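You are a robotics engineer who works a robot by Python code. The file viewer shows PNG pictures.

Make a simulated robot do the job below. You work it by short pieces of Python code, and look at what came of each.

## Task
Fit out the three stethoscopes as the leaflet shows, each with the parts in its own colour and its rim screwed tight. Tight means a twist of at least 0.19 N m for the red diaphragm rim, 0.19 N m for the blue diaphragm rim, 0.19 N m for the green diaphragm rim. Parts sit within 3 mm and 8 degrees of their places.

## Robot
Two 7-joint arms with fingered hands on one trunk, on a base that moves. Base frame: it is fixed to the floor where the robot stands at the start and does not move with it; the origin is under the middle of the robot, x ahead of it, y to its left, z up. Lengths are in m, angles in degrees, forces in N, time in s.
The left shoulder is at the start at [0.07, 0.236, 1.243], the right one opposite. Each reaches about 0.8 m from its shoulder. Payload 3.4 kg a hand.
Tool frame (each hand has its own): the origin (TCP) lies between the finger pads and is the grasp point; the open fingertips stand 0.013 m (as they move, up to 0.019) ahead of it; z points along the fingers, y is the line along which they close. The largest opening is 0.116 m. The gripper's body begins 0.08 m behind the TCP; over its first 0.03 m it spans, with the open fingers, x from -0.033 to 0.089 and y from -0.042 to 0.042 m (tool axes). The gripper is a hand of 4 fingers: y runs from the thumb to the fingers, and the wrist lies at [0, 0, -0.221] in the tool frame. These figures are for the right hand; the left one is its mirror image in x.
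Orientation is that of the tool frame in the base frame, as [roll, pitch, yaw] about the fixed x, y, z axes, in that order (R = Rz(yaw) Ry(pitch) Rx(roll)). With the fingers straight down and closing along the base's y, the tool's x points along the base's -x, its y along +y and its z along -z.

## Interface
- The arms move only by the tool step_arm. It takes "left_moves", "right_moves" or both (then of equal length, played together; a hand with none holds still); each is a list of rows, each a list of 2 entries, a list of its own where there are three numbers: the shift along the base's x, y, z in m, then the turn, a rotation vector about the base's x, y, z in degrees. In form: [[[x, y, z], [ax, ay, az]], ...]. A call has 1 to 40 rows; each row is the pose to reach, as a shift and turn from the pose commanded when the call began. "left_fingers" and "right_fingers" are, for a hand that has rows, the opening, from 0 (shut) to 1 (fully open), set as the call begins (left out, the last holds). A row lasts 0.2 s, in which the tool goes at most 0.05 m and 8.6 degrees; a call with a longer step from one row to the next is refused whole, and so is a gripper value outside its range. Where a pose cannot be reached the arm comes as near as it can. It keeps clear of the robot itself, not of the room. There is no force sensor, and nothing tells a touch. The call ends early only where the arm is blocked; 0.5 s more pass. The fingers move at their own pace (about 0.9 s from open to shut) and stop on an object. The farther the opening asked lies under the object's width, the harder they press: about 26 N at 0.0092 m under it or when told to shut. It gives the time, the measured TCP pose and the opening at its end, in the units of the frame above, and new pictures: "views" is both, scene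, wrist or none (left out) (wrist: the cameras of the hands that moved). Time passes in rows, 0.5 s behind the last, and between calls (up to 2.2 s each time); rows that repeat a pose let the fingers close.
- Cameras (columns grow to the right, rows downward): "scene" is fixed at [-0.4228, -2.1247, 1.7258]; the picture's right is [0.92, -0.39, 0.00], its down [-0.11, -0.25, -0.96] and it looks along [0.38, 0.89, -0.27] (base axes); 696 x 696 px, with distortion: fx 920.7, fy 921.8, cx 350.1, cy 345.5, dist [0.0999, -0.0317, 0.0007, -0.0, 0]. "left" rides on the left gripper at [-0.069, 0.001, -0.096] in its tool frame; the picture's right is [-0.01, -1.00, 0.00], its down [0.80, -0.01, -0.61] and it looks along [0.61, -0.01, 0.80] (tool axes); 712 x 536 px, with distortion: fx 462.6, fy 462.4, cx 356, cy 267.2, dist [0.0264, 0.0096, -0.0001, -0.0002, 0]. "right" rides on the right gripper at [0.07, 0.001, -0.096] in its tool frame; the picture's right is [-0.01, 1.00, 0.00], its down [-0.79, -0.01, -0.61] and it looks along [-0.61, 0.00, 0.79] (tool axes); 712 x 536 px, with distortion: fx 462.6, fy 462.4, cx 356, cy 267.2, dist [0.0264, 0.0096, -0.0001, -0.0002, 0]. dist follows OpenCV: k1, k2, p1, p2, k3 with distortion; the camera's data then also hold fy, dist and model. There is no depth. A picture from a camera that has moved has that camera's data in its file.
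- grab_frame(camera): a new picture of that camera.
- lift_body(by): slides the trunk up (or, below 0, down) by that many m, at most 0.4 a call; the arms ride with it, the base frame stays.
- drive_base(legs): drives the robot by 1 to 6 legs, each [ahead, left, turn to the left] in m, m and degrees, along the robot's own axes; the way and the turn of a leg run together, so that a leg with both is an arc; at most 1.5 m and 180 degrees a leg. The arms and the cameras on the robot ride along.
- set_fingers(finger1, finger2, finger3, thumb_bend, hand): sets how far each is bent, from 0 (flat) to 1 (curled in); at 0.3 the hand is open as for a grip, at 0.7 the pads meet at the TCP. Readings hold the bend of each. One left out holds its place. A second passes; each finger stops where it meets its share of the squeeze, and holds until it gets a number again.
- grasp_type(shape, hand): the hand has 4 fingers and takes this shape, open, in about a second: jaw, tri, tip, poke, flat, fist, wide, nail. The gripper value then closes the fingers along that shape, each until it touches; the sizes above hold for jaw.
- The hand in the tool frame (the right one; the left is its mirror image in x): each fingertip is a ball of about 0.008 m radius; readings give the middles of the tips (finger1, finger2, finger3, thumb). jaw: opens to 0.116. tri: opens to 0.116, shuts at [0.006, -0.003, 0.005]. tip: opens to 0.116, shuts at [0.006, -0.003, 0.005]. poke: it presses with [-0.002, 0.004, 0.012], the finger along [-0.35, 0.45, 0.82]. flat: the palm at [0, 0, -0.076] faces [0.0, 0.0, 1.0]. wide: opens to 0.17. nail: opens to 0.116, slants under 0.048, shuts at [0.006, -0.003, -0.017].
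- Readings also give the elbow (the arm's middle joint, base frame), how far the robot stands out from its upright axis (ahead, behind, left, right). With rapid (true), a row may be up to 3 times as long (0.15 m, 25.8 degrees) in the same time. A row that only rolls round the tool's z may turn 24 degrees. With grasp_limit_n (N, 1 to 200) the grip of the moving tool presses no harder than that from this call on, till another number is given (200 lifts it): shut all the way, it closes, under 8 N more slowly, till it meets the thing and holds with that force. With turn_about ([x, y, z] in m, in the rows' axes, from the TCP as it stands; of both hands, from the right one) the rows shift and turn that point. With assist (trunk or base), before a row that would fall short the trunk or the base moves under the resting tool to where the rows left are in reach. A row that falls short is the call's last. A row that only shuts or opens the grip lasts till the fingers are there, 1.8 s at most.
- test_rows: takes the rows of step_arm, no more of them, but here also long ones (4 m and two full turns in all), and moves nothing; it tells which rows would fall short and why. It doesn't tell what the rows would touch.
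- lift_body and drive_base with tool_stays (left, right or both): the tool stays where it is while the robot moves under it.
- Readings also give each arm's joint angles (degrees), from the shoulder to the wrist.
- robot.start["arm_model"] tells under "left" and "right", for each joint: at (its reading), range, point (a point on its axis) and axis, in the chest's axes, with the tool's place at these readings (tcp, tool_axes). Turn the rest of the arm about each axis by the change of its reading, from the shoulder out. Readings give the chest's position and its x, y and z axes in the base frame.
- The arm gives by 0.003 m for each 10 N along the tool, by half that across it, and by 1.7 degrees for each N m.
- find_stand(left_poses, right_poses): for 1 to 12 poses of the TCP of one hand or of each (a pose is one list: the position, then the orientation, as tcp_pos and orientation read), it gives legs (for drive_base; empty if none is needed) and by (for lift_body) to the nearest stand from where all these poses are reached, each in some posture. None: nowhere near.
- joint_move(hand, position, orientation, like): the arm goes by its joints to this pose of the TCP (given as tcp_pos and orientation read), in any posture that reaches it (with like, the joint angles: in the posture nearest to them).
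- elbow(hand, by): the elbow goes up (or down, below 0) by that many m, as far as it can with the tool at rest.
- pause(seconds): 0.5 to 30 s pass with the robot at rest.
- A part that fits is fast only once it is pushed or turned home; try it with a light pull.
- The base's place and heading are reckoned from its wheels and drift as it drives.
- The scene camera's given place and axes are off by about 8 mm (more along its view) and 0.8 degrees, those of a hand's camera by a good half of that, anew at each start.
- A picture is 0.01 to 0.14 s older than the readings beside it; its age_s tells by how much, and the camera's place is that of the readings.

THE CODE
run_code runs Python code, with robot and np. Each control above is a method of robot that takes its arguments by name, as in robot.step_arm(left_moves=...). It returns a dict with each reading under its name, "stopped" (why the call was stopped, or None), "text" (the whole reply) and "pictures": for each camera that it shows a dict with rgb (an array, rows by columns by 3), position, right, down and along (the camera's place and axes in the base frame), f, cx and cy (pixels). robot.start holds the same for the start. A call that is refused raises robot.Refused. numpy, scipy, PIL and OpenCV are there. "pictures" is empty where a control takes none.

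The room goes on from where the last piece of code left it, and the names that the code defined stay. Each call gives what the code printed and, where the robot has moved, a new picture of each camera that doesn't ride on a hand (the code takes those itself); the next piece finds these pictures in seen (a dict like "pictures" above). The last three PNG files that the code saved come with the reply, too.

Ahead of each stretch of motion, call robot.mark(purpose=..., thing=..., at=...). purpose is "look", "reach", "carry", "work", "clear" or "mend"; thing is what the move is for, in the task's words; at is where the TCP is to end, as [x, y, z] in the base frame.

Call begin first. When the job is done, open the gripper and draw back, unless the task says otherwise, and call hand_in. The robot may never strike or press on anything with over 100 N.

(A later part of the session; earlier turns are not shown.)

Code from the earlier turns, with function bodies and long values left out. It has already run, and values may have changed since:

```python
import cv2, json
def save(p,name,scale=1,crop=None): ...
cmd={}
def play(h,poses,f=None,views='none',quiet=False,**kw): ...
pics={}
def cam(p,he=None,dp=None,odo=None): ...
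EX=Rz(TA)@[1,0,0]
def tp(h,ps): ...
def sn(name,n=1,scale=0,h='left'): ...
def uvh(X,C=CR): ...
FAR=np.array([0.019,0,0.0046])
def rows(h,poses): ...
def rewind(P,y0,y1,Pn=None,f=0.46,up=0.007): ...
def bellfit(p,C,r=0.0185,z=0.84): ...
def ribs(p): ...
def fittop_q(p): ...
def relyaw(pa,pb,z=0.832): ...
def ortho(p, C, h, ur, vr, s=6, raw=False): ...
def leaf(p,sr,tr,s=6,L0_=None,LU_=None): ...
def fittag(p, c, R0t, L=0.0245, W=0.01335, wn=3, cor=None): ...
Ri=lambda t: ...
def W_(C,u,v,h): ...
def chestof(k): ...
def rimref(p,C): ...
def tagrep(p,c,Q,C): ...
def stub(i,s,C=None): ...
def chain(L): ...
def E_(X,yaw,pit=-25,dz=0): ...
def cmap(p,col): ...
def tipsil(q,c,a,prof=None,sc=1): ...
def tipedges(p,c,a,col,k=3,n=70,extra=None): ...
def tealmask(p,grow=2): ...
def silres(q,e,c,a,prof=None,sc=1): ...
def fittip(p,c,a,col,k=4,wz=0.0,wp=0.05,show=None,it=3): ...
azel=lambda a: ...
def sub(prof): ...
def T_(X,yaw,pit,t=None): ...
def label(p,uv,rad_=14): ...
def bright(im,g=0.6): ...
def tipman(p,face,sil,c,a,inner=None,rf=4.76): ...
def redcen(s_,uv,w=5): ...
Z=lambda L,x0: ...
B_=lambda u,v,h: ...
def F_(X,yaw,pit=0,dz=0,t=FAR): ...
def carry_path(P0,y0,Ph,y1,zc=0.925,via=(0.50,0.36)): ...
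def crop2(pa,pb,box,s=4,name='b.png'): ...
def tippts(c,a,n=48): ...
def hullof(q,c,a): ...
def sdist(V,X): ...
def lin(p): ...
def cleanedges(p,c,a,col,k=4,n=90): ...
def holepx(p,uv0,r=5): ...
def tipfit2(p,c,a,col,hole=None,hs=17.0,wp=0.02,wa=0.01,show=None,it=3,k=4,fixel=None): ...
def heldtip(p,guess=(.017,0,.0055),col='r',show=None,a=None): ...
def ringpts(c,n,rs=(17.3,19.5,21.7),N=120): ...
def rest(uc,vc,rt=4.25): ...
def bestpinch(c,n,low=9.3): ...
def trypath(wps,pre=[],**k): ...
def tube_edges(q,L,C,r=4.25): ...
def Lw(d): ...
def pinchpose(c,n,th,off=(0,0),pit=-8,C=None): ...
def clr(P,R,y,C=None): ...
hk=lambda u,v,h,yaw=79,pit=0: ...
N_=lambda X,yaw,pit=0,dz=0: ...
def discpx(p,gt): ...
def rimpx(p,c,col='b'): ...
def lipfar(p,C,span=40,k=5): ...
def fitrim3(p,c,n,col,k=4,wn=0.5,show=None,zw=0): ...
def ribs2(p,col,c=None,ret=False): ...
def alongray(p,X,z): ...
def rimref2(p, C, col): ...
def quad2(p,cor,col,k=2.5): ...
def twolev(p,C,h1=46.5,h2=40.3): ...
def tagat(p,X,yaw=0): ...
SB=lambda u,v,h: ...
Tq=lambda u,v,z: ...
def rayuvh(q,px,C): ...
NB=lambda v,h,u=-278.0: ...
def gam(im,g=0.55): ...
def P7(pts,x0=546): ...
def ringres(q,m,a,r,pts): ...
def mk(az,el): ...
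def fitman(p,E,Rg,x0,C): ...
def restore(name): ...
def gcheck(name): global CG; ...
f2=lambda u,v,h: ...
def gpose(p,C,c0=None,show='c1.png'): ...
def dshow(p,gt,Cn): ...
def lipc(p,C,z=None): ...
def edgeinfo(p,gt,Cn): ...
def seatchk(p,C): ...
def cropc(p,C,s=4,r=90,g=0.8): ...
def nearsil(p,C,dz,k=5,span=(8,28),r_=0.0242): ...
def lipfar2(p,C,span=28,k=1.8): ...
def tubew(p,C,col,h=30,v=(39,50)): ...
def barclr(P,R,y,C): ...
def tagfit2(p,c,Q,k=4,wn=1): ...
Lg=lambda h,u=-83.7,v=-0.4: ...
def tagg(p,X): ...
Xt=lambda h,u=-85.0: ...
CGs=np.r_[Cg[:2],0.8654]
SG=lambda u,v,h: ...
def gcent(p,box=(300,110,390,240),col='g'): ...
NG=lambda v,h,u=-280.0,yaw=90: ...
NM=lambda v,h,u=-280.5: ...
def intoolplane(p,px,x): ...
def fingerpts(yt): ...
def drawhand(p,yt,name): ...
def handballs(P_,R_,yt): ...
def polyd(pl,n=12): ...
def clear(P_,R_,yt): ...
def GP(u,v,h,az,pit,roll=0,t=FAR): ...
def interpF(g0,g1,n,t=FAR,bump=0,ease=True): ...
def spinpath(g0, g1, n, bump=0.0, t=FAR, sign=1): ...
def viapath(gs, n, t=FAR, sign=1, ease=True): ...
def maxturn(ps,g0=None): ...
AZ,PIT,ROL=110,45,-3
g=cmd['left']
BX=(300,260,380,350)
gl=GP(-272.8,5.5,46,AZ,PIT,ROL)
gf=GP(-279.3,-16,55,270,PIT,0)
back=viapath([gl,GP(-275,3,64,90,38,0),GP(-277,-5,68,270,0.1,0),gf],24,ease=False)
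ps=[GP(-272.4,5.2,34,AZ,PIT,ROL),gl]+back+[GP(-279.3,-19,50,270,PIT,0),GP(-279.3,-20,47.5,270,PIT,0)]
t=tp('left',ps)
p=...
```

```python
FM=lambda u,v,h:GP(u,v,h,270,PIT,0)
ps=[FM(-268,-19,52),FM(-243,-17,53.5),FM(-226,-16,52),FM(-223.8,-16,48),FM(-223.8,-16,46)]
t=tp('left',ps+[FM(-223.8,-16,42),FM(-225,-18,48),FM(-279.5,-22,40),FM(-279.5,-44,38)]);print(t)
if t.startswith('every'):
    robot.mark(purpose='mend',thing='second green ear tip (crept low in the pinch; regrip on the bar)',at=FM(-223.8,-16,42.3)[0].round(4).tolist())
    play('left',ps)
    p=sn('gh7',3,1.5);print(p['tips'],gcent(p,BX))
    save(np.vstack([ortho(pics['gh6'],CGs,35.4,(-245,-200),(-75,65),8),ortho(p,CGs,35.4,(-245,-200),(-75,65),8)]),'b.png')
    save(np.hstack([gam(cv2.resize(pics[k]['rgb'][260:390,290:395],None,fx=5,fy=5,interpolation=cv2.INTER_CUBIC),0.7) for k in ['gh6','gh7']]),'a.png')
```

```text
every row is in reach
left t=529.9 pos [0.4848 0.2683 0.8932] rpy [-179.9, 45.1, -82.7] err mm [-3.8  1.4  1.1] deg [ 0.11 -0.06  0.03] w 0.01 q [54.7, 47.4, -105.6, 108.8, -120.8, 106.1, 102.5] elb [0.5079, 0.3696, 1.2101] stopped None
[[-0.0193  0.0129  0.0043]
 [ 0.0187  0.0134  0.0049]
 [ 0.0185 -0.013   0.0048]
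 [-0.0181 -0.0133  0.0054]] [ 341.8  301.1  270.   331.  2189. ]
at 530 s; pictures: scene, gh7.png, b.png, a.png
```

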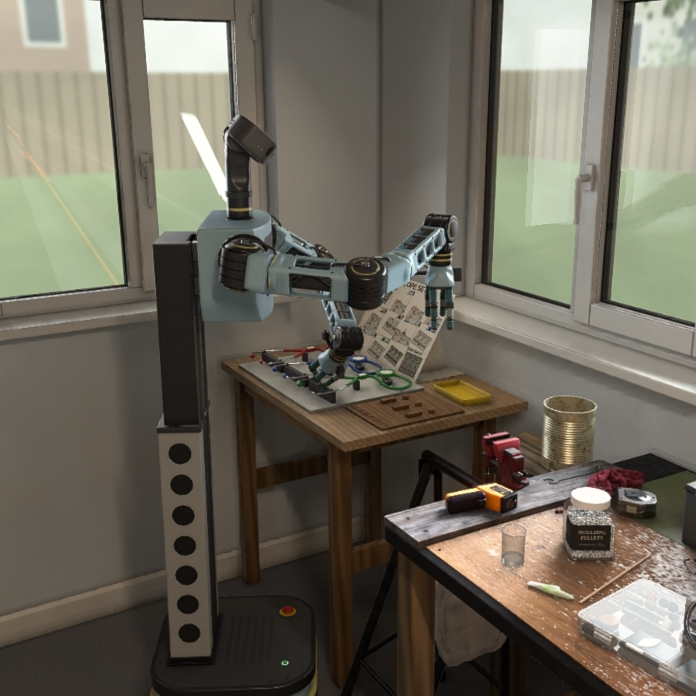

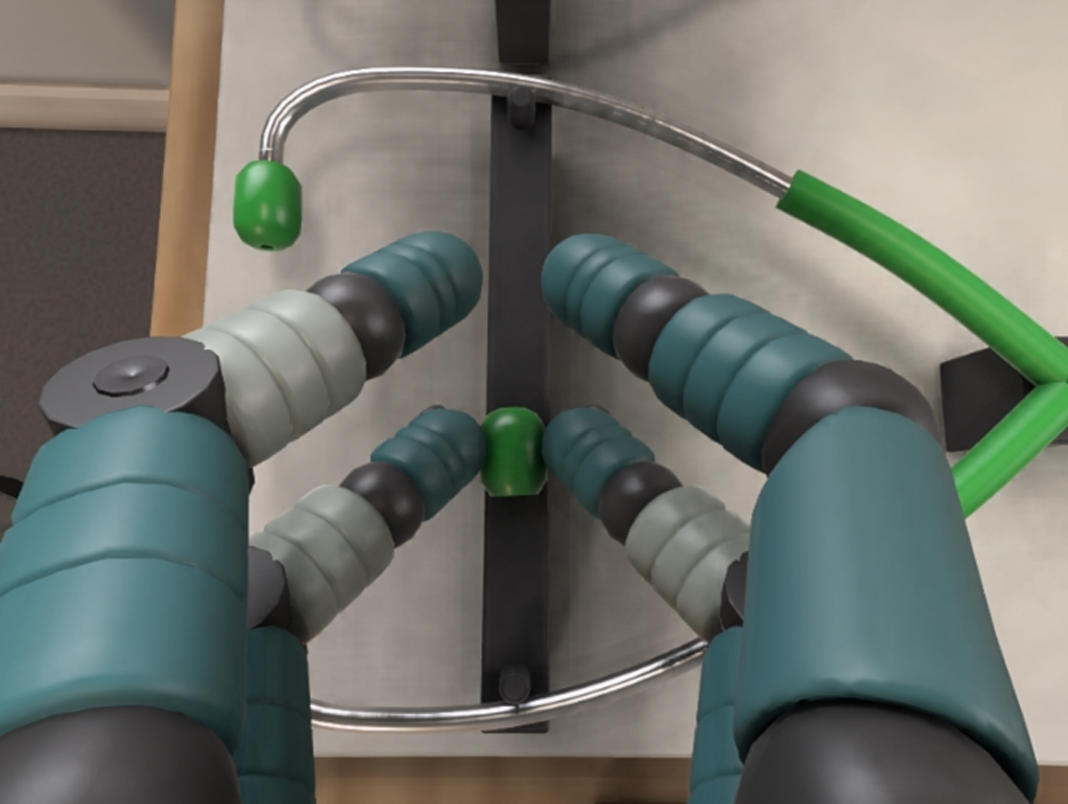

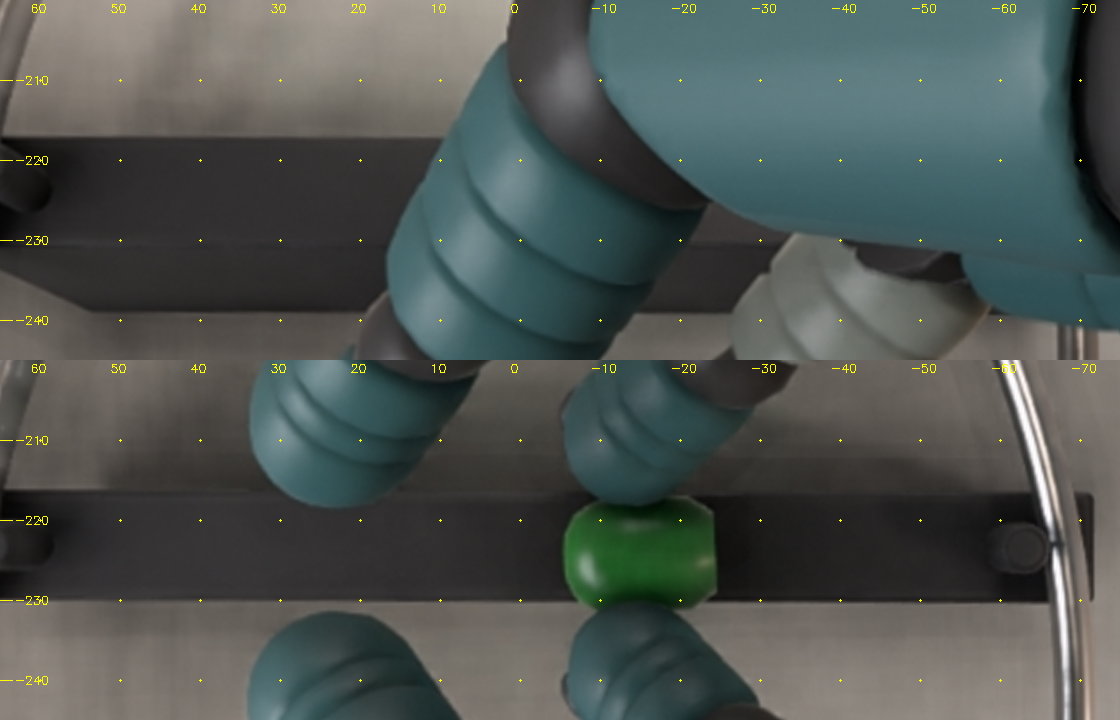

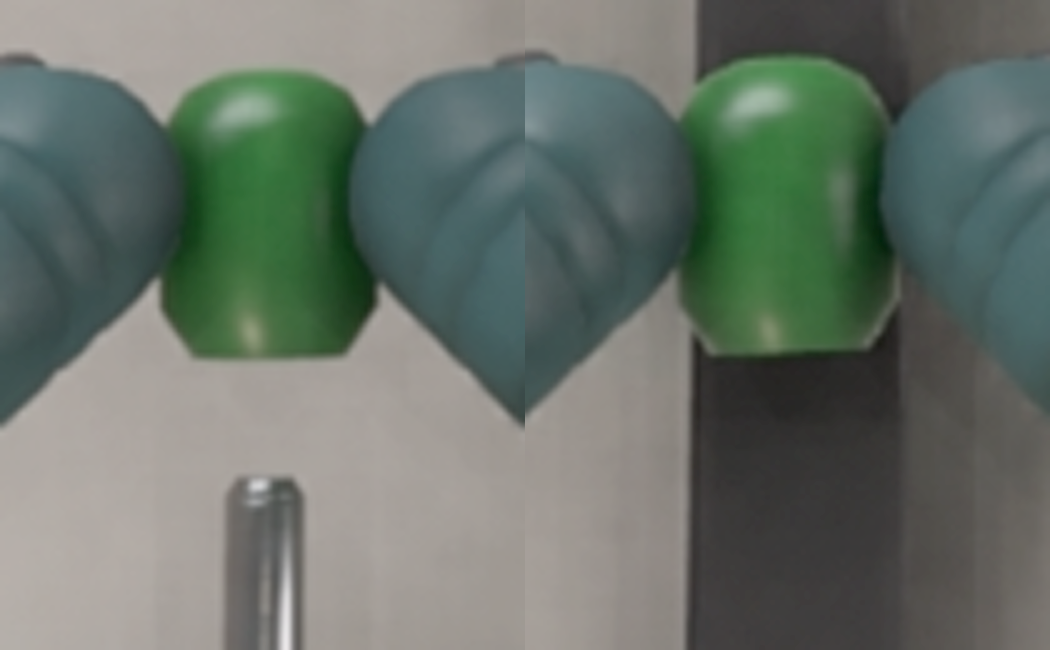

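```python
play('left',[FM(-223.8,-16,45.5),FM(-223.8,-16,42.5),FM(-223.8,-16,40.6)],f=0.135)
p=sn('gh8',3,0);print(p['tips'],gcent(p,BX))
a0=gcent(p,BX)
if abs(a0[0]-342)<7 and abs(a0[1]-302)<8:
    play('left',[cmd['left']],f=0.095,grasp_limit_n=5)
    p=sn('gh9',3,0);print(p['tips'],gcent(p,BX))
save(np.hstack([gam(cv2.resize(pp['rgb'][260:350,295:390],None,fx=5,fy=5,interpolation=cv2.INTER_CUBIC),0.7) for pp in [pics['gh7'],pics['gh8'],p]]),'a.png')
```

```text
left t=531.2 pos [0.4855 0.2685 0.8866] rpy [-179.9, 45.1, -82.7] err mm [-3.1  1.6 -0.1] deg [ 0.11 -0.06  0.03] w 0.016 q [54.2, 46.9, -105.9, 107.8, -121.3, 105.4, 102.3] elb [0.5053, 0.3726, 1.2058] stopped None
[[-0.0188  0.0152  0.0045]
 [ 0.0189  0.0161  0.0048]
 [ 0.0189 -0.0159  0.0051]
 [-0.0183 -0.0162  0.005 ]] [ 340.5  302.8  271.   334.  2561. ]
left t=532.3 pos [0.4855 0.2685 0.8864] rpy [-179.8, 45.1, -82.7] err mm [-3.1  1.6 -0.3] deg [ 0.12 -0.13 -0.04] w 0.0097 q [54.2, 46.9, -105.9, 107.8, -121.3, 105.4, 102.3] elb [0.5053, 0.3726, 1.2058] stopped None
[[-0.0188  0.0135  0.005 ]
 [ 0.0192  0.0138  0.0046]
 [ 0.0192 -0.0146  0.0047]
 [-0.0179 -0.0135  0.0054]] [ 341.3  301.4  269.   333.  2597. ]
at 532 s; pictures: scene, a.png
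```

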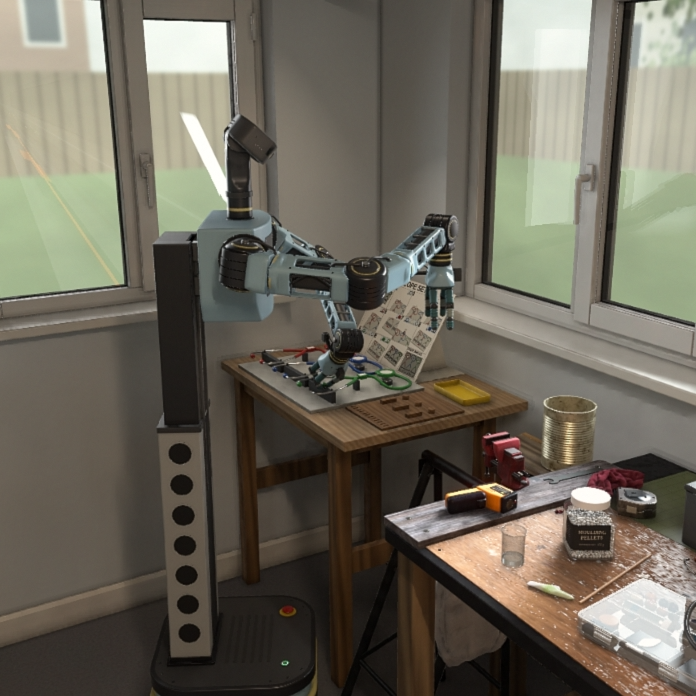

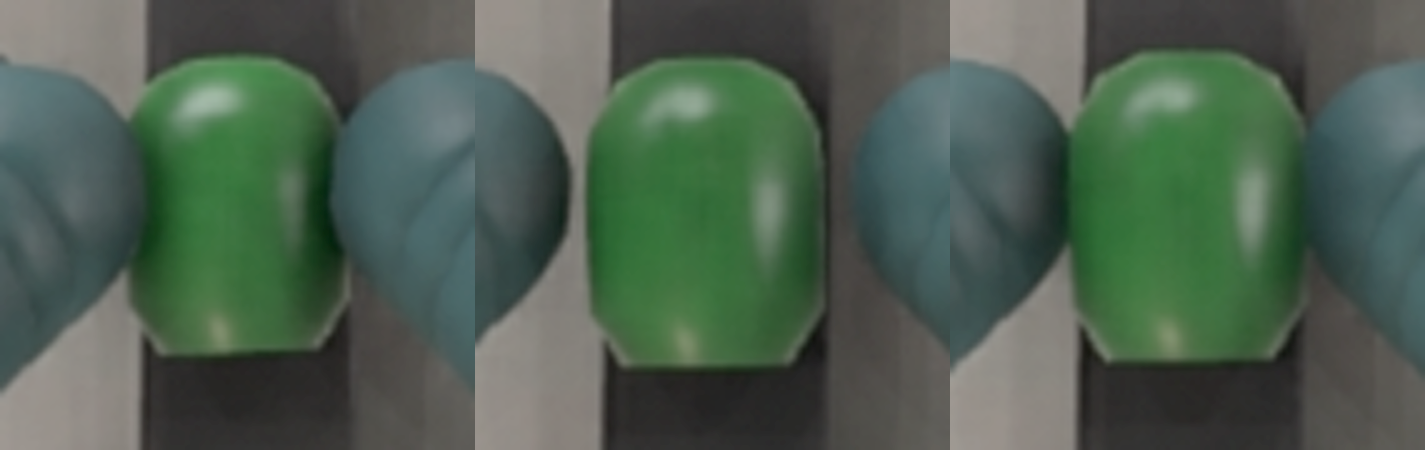

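```python
def baredge(p,h,v0,v1,u0):
    im=ortho(p,CGs,h,(u0-2.5,u0+2.5),(v0,v1),20,raw=True).astype(float).mean((1,2));im=im**0.5
    d=np.abs(np.gradient(im));i=d.argmax();w_=slice(max(i-8,0),i+9);j=(d[w_]*np.arange(len(d))[w_]).sum()/d[w_].sum();return u0+2.5-j/20
out={}
for k in ('gh6','gh7','gh9'):
    pp=pics[k];c,a,qq=fittip(pp,SG(-279.3,39,37.5),mk(90,0),'g',k=4,wp=0.5);c,a,qq=fittip(pp,c,a,'g',k=2,wp=0.5)
    cu=uvh(cam(pp)['position'],CGs);ct=(alongray(pp,c,CGs[2]-0.001)-CGs)@EX*1e3;be=baredge(pp,35,36,50,-216.8)
    out[k]=(cu,ct,be);print(k,'cam',cu,'tip fit',uvh(c,CGs),qq,'u at 35',round(ct,2),'bar edge',round(be,2))
for k in ('gh7','gh9'):
    (c0,t0,b0),(c1,t1,b1)=out['gh6'],out[k]
    sl=lambda c_,u:(u-c_[0])/(c_[2]-35)
    for hb in (33.9,35):
        ub0=b0-sl(c0,b0)*(hb-35);ub1=b1-sl(c1,b1)*(hb-35);sh=ub1-ub0
        ht=35+(t0+sh-t1)/(sl(c0,t0)-sl(c1,t1));print(k,'bar h',hb,'shift',round(sh,2),'tip h',round(ht,2),'diff',round(ht-hb,2))
```

```text
gh6 cam [-276.4  -29.3  185.5] tip fit [-279.    38.    38.1] [ 0.3 70. ] u at 35 -279.08 bar edge -216.93
gh7 cam [-220.9  -25.3  184. ] tip fit [-278.7   38.3   37.1] [ 0.28 70.  ] u at 35 -279.55 bar edge -216.37
gh9 cam [-220.9  -25.3  178.6] tip fit [-279.    37.3   38.4] [ 0.28 70.  ] u at 35 -280.4 bar edge -216.52
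gh7 bar h 33.9 shift 0.16 tip h 36.65 diff 2.75
gh7 bar h 35 shift 0.56 tip h 37.72 diff 2.72
gh9 bar h 33.9 shift 0.01 tip h 38.34 diff 4.44
gh9 bar h 35 shift 0.41 tip h 39.35 diff 4.35
at 532 s; pictures: none, as the robot has not moved
```

```python
ps=[FM(-223.8,-16,44),FM(-232,-17,48),FM(-258,-19,47),FM(-276,-21,42),FM(-279.4,-22.3,38.3),FM(-279.4,-24,38.0)]
t=tp('left',ps);print(t,np.min([clear(*g,14.7) for g in ps[2:]],axis=0))
if t.startswith('every'):
    robot.mark(purpose='carry',thing='second green ear tip',at=FM(-279.4,-30,38)[0].round(4).tolist())
    play('left',ps)
    p=sn('gh10',4,0);print(p['tips'],gcent(p,BX))
    save(ortho(p,CGs,38,(-295,-262),(-70,65),9),'b.png')
    save(np.hstack([gam(cv2.resize(pics[k]['rgb'][260:400,295:390],None,fx=6,fy=6,interpolation=cv2.INTER_CUBIC),0.7) for k in ['gh9','gh10']]),'a.png')
    c,a,qq=fittip(p,SG(-279.3,39,37.5),mk(90,0),'g',k=4,wp=0.5);c,a,qq=fittip(p,c,a,'g',k=2,wp=0.5);print('fitted',uvh(c,CGs),azel(a),qq)
    for k in ('gh9','gh10'):
        P_,R_=pics[k]['cmd'];c,a,qq=fittip(pics[k],P_+R_@FAR,mk(270,0),'g',k=4,wp=0.8);print(k,uvh(c,CGs),uvh(P_+R_@FAR,CGs),azel(a),qq)
```

```text
every row is in reach [ 9.5 10.6 41.5 26.9 13.7 28.1]
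left t=534.2 pos [0.4313 0.2527 0.8837] rpy [-179.8, 45.1, -82.7] err mm [-3.1  0.7 -0.4] deg [ 0.12 -0.13 -0.04] w 0.0111 q [53.6, 42.5, -111.2, 112.3, -119.5, 104.9, 113.2] elb [0.5089, 0.3501, 1.1945] stopped None
[[-0.0187  0.0134  0.0054]
 [ 0.0192  0.0138  0.0046]
 [ 0.0192 -0.0146  0.0047]
 [-0.0178 -0.0133  0.0044]] [ 341.5  302.5  272.   332.  2513. ]
fitted [-278.6   37.4   37.8] [90.7  0.7] [ 0.31 70.  ]
gh9 [-223.9  -15.8   42.6] [-223.8  -16.    40.6] [-88.5  17.2] [ 0.33 57.  ]
gh10 [-279.5  -24.2   40.4] [-279.4  -24.    38. ] [-87.2   5.4] [ 0.17 49.  ]
at 534 s; pictures: scene, b.png, a.png
```

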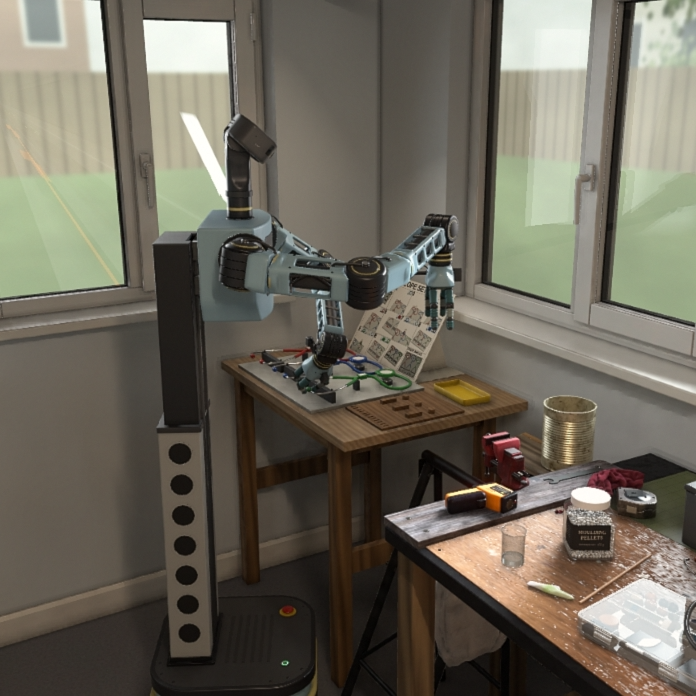

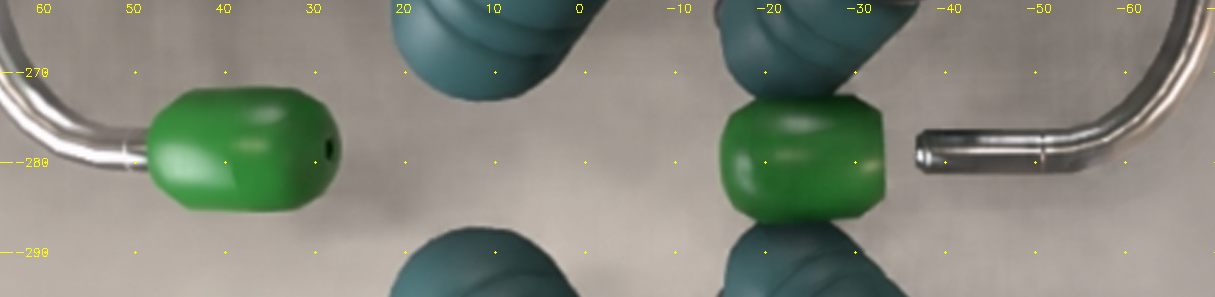

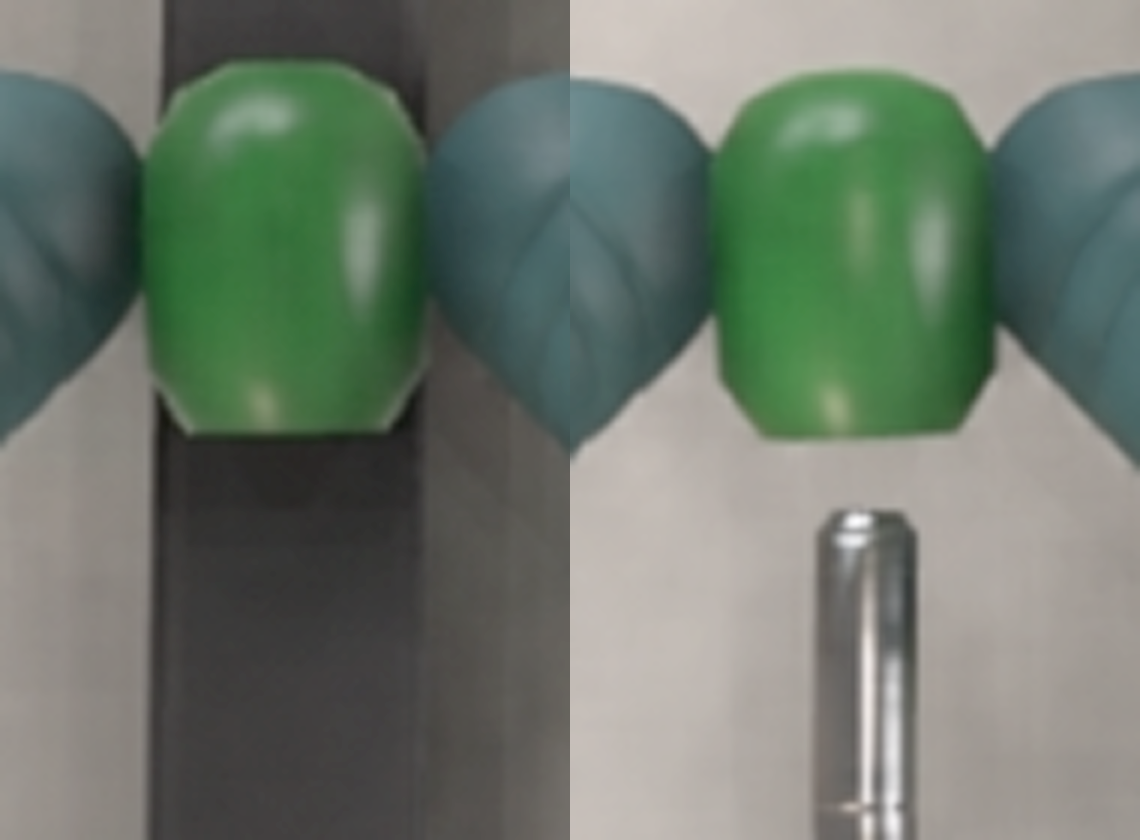

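```python
def tipu(pp,h):
    c,a,qq=fittip(pp,SG(-279,37.5,37.5),mk(90,0),'g',k=4,wp=0.5);c,a,qq=fittip(pp,c,a,'g',k=2,wp=0.5)
    return (alongray(pp,c,CGs[2]+(h-36)*1e-3)-CGs)@EX*1e3,uvh(c,CGs)[2]
D={}
for k in ('gh6','gh7','gh8','gh9','gh10'):
    pp=pics[k];cu=np.array([(cam(pp)['position']-CGs)@EX*1e3,(cam(pp)['position'][2]-CGs[2])*1e3+36])
    ut,hf=tipu(pp,38);ub=baredge(pp,35,36,50,-216.6);D[k]=(cu,(ut-cu[0])/(cu[1]-38),(ub-cu[0])/(cu[1]-35),(pp['tcp'][0][2]-pp['cmd'][0][2])*1e3,hf)
    print(k,np.round(cu,1),round(ut,2),round(ub,2),'z err',round(D[k][3],1),'size h',hf)
for k0 in ('gh6','gh10'):
    for k1 in ('gh7','gh8','gh9'):
        c0,s0,b0,e0,_=D[k0];c1,s1,b1,e1,_=D[k1];r_=[]
        for use in (1,0):
            D0=c0[1]+use*e0-37.6;D1=c1[1]+use*e1-37.6
            r_.append(round(((b1-s1)*D1-(b0-s0)*D0)/(b0-b1),2))
        print(k0,k1,'stub over bar top',r_)
def width(pp,h,v0,v1,uc):
    im=ortho(pp,CGs,h,(uc-9,uc+9),(v0,v1),20,raw=True).astype(float);g=(im[...,1]-0.5*im[...,0]-0.5*im[...,2])/(im.sum(2)/3+10);out=[]
    for j in range(0,g.shape[1]-9,10):
        s=g[:,j:j+10].mean(1);e=[]
        for ss in (s[:180],s[180:][::-1]):
            lo=ss[:15].mean();hi=ss[70:100].mean();i=np.argmax(ss>(lo+hi)/2);e.append(i)
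        out.append((360-e[0]-e[1])/20)
    return np.round(out,1)
print('fitted gh10',width(pics['gh10'],38,31,46,-278.6));print('held gh10',width(pics['gh10'],38,-32,-17,-279.5));print('fitted gh1',width(pics['gh1'],37,28,44,-278.7));print('fitted gh2',width(pics['gh2'],37,29,45,-277.9))
save(np.vstack([ortho(pics[k],CGs,38,(-288,-270),(-58,56),12) for k in ('gh1','gh2','gh6','gh10')]),'a.png')
save(gam(cv2.resize(pics['gg8']['rgb'][0:130,0:170],None,fx=6,fy=6,interpolation=cv2.INTER_CUBIC),0.6),'b.png')
```

```text
gh6 [-276.4  185.5] -279.03 -216.93 z err -0.9 size h 38.1
gh7 [-220.9  184. ] -278.36 -216.37 z err 1.1 size h 37.1
gh8 [-220.9  178.6] -279.0 -217.12 z err -0.1 size h 37.9
gh9 [-220.9  178.6] -279.15 -216.52 z err -0.3 size h 38.4
gh10 [-276.5  176. ] -278.58 -216.56 z err -0.4 size h 37.8
gh6 gh7 stub over bar top [np.float64(5.02), np.float64(2.72)]
gh6 gh8 stub over bar top [np.float64(3.32), np.float64(2.43)]
gh6 gh9 stub over bar top [np.float64(5.16), np.float64(4.5)]
gh10 gh7 stub over bar top [np.float64(4.54), np.float64(2.91)]
gh10 gh8 stub over bar top [np.float64(2.97), np.float64(2.64)]
gh10 gh9 stub over bar top [np.float64(4.66), np.float64(4.56)]
fitted gh10 [10.8 11.3 11.8 12.4 12.7 12.8 12.9 13.  13.  13.  13.  13.  13.1 13.2 13.2 13.2 13.4 13.4 13.5 13.6 13.6 13.6 13.5 13.4 13.2 13.2 13.  12.8 12.2 11.8]
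held gh10 [11.  11.5 12.1 12.7 13.4 14.  14.1 14.2 14.3 14.4 14.4 14.6 14.5 14.5 14.4 14.3 14.2 14.2 14.2 14.  13.7 13.4 13.2 13.2 13.2 13.1 12.7 12.2 11.6 11. ]
fitted gh1 [10.2 10.7 11.2 11.8 12.4 12.8 12.9 13.  13.  13.  13.  13.1 13.2 13.2 13.2 13.3 13.4 13.4 13.4 13.4 13.4 13.2 13.2 13.1 13.  13.  12.8 12.4 11.8 11.3 10.9
 10.4]
fitted gh2 [10.4 11.  11.6 12.  12.4 12.6 12.6 12.8 12.8 13.  13.  13.1 13.2 13.3 13.4 13.4 13.5 13.6 13.6 13.6 13.6 13.4 13.4 13.4 13.3 13.2 12.9 12.4 11.8 11.2 10.8
 10.4]
at 534 s; pictures: a.png, b.png
```

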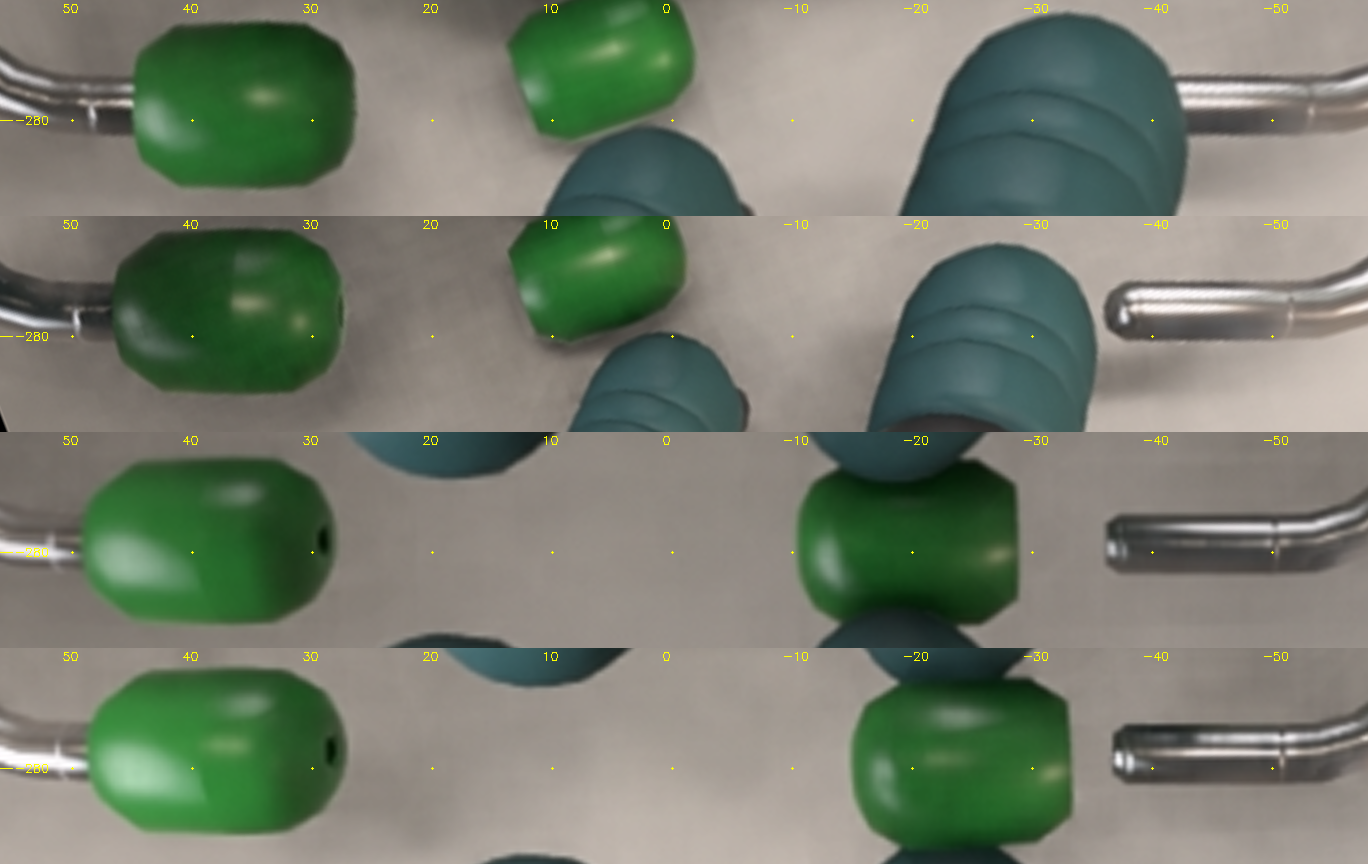

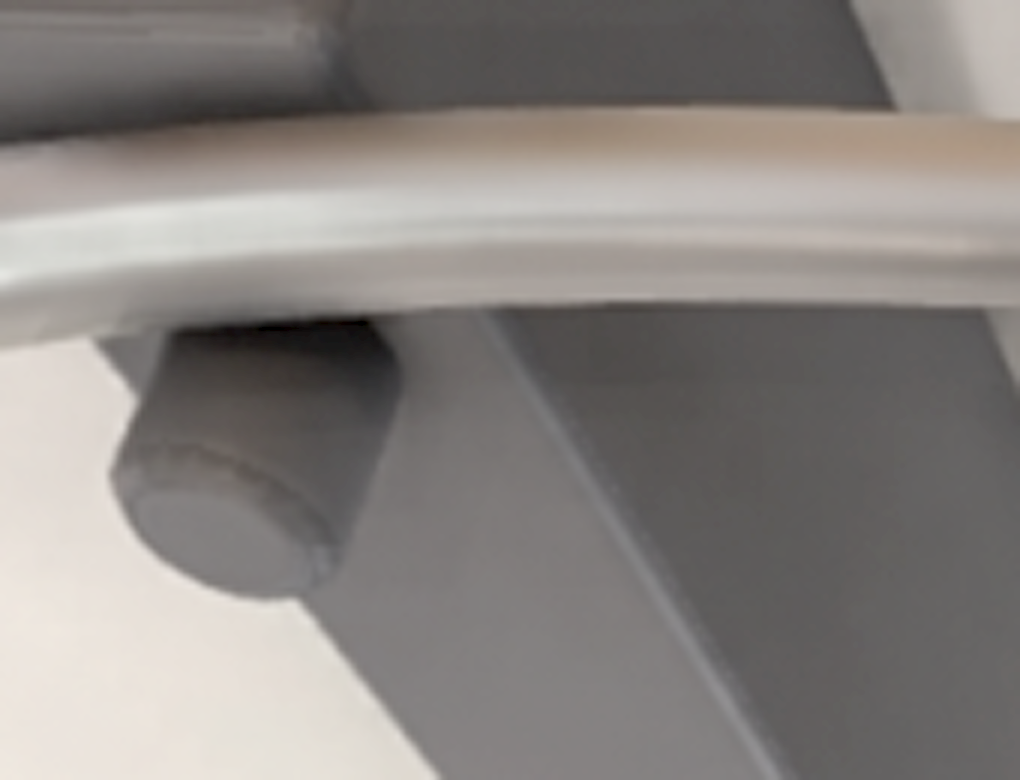

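```python
robot.mark(purpose='work',thing='second green ear tip onto its stub',at=FM(-278.8,-42,37)[0].round(4).tolist())
play('left',[FM(-278.7,-24.8,35.6),FM(-278.7,-26.8,35.6),FM(-278.7,-29.3,35.6)])
p=sn('gh11',4,0);print(p['tips'],gcent(p,BX))
save(np.vstack([ortho(pics[k],CGs,38,(-288,-270),(-58,56),12) for k in ('gh10','gh11')]),'b.png')
save(np.hstack([gam(cv2.resize(pics[k]['rgb'][255:400,295:390],None,fx=6,fy=6,interpolation=cv2.INTER_CUBIC),0.7) for k in ['gh10','gh11']]),'a.png')
```

```text
left t=535.2 pos [0.433  0.2474 0.8814] rpy [-179.7, 45.2, -82.6] err mm [-2.8  0.6 -0.3] deg [ 0.23 -0.18 -0.01] w 0.0112 q [53.4, 41.4, -110.9, 111.0, -119.2, 104.9, 113.0] elb [0.5067, 0.3497, 1.1953] stopped None
[[-0.0187  0.0134  0.0054]
 [ 0.0184  0.013   0.0054]
 [ 0.0192 -0.0146  0.0047]
 [-0.0178 -0.0133  0.0044]] [ 341.7  300.5  270.   334.  2531. ]
at 535 s; pictures: scene, b.png, a.png
```

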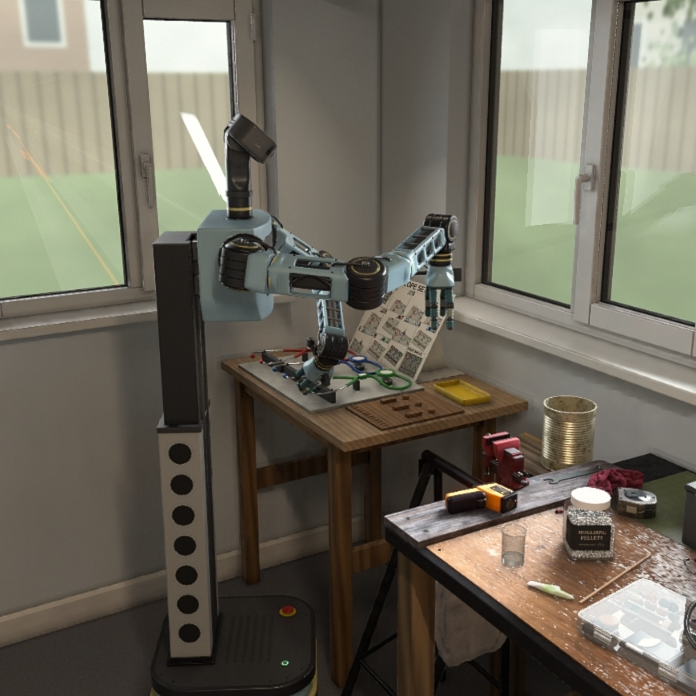

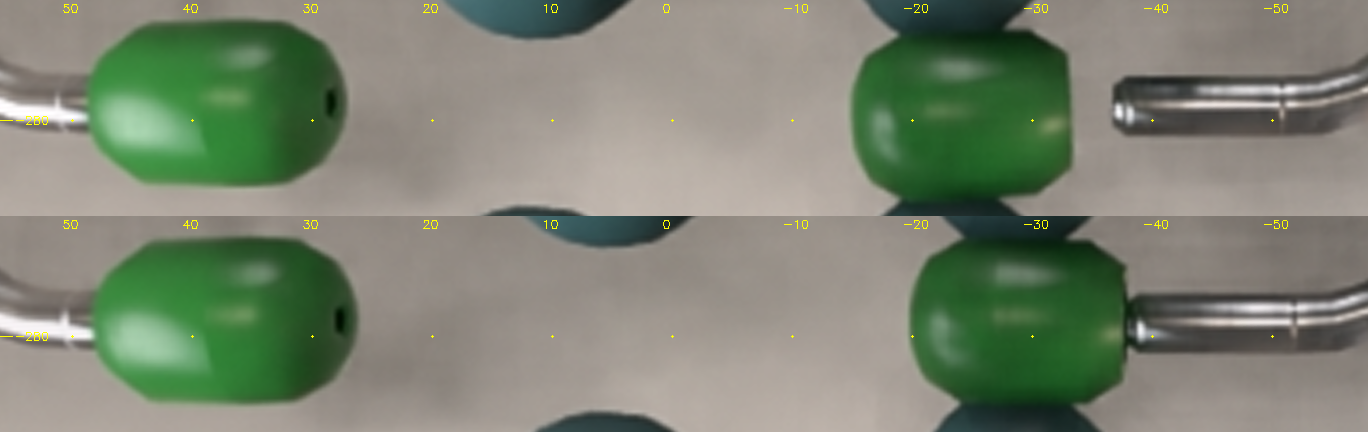

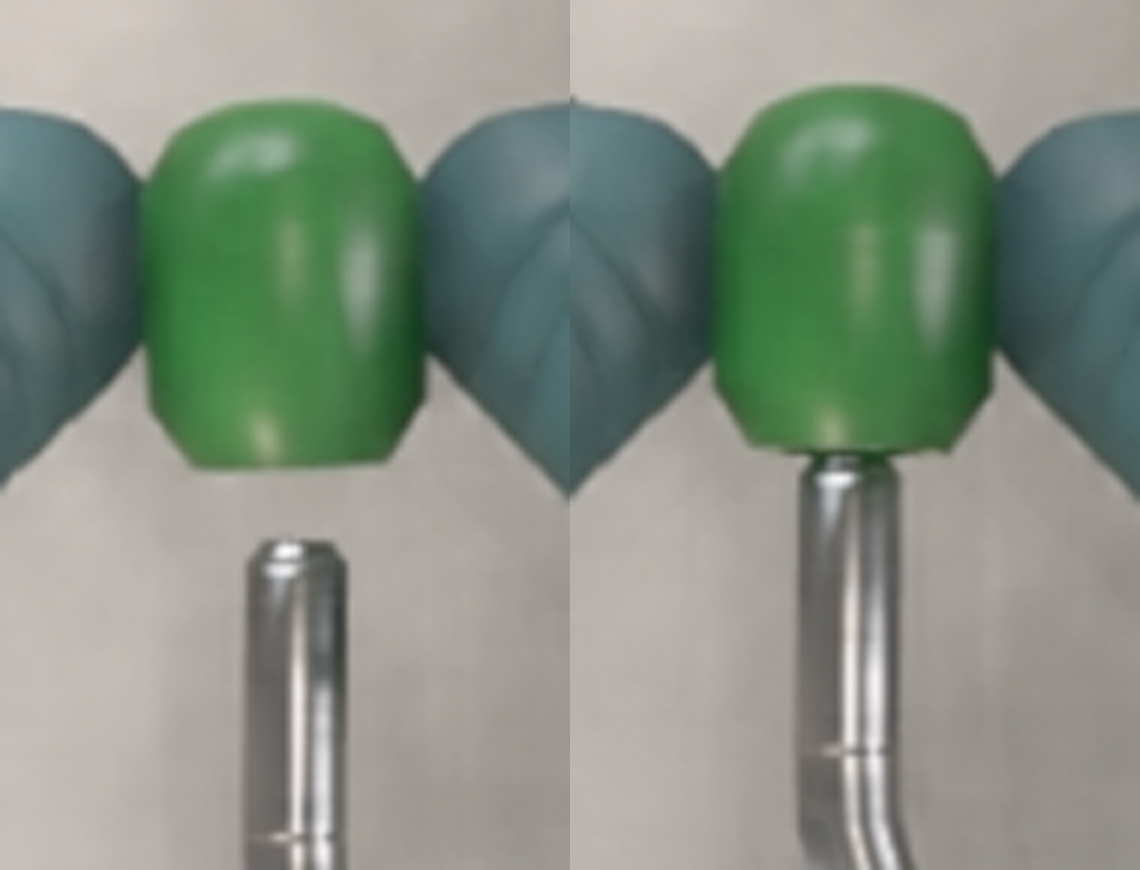

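```python
p=sn('gh12',8,0)
ims=[gam(cv2.resize(pics[k]['rgb'][262:350,312:372],None,fx=11,fy=11,interpolation=cv2.INTER_LANCZOS4),0.65) for k in ['gh10','gh12']]
save(np.hstack(ims),'a.png')
save(np.vstack([gam(cv2.resize(pics[k]['rgb'][318:346,316:366],None,fx=22,fy=22,interpolation=cv2.INTER_CUBIC),0.6) for k in ['gh10','gh12']]),'b.png')
print(p['tips'],gcent(p,BX))
```

```text
[[-0.0187  0.0134  0.0054]
 [ 0.0184  0.013   0.0054]
 [ 0.0192 -0.0146  0.0047]
 [-0.0178 -0.0133  0.0044]] [ 341.7  300.5  270.   334.  2526. ]
at 535 s; pictures: a.png, b.png
```

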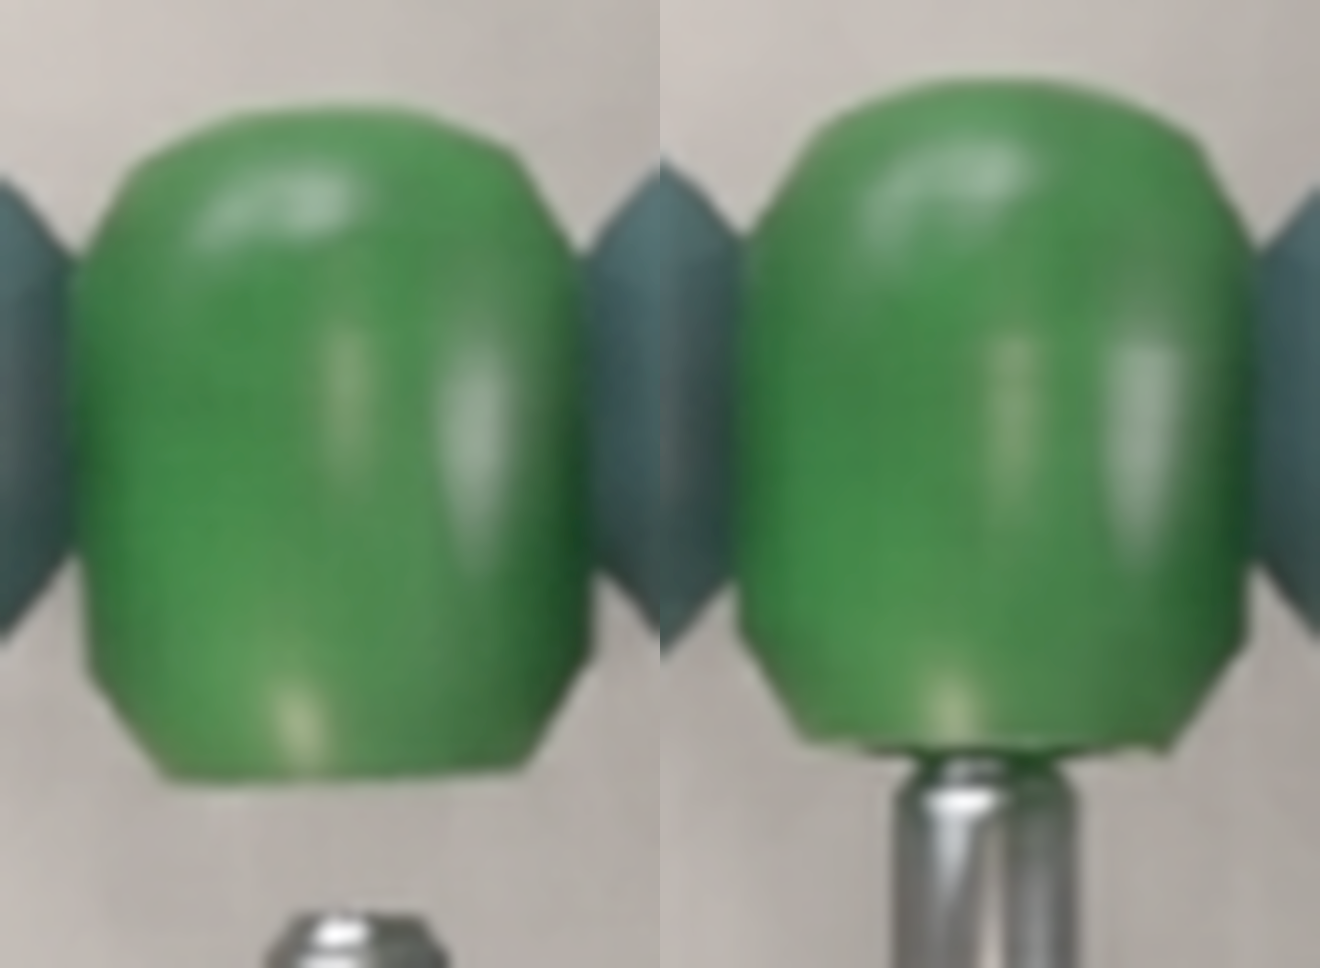

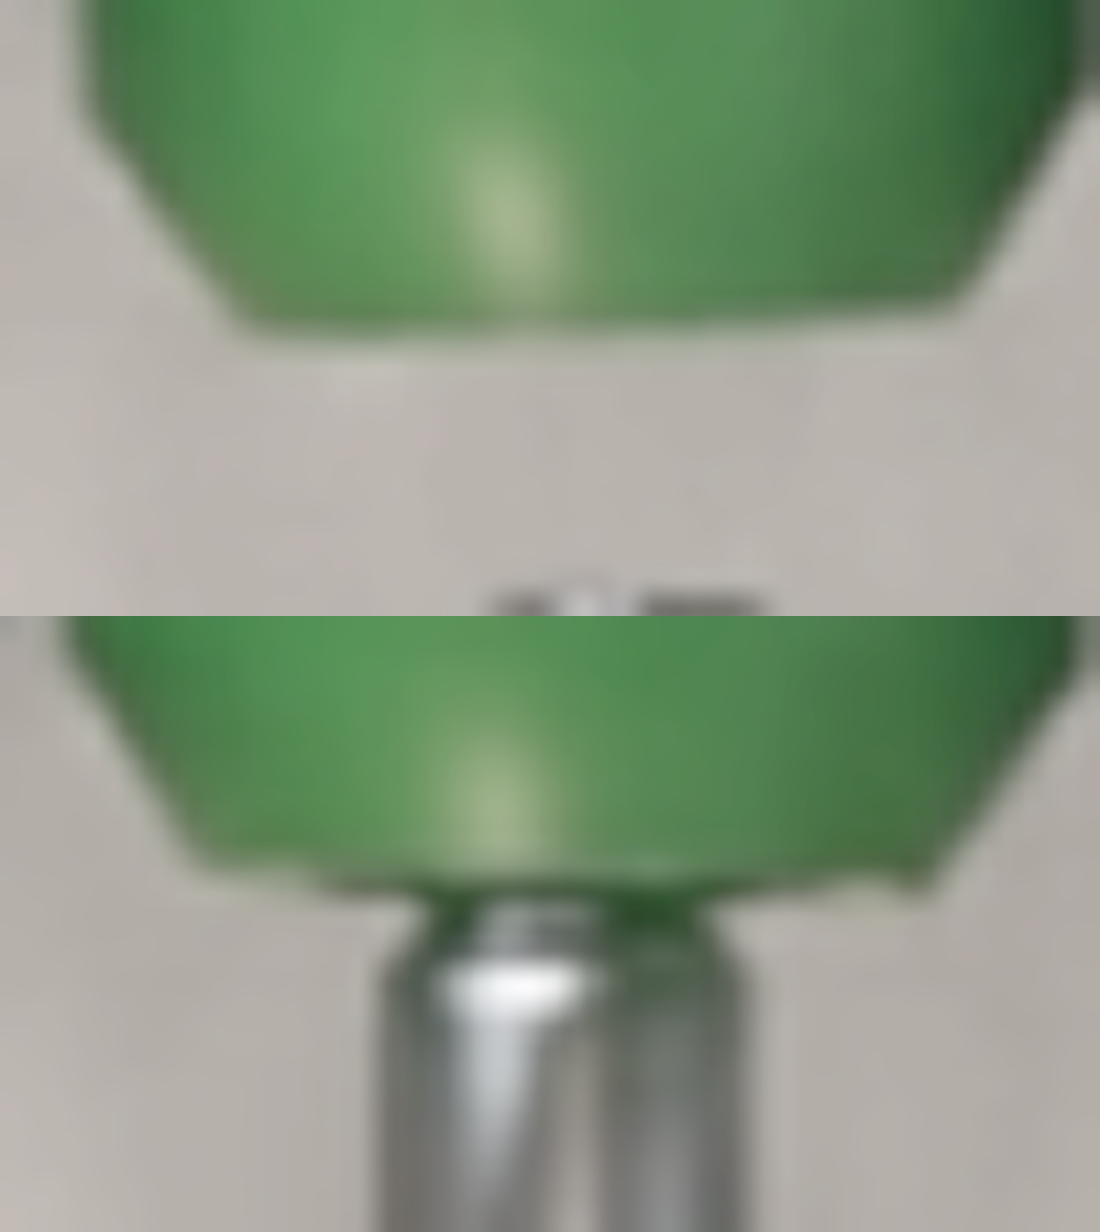

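```python
play('left',[FM(-278.7,-26.5,36.2),FM(-278.7,-26.3,38.0),FM(-278.7,-27.8,38.0),FM(-278.7,-30.2,38.0)])
p=sn('gh13',6,0);print(p['tips'],gcent(p,BX))
save(np.vstack([ortho(pics[k],CGs,38,(-288,-270),(-58,56),12) for k in ('gh12','gh13')]),'b.png')
save(np.hstack([gam(cv2.resize(pics[k]['rgb'][255:390,305:378],None,fx=8,fy=8,interpolation=cv2.INTER_CUBIC),0.7) for k in ['gh12','gh13']]),'a.png')
```

```text
left t=536.6 pos [0.4335 0.2468 0.884 ] rpy [-179.7, 45.1, -82.5] err mm [-2.4  0.9 -0.1] deg [ 0.13 -0.2   0.09] w 0.0112 q [53.7, 41.6, -110.7, 111.5, -119.0, 105.3, 113.1] elb [0.5077, 0.3503, 1.1944] stopped None
[[-0.0187  0.0134  0.0054]
 [ 0.019   0.0139  0.004 ]
 [ 0.0199 -0.0119  0.005 ]
 [-0.0178 -0.0133  0.0044]] [ 341.   301.9  270.   336.  2628. ]
at 537 s; pictures: scene, b.png, a.png
```

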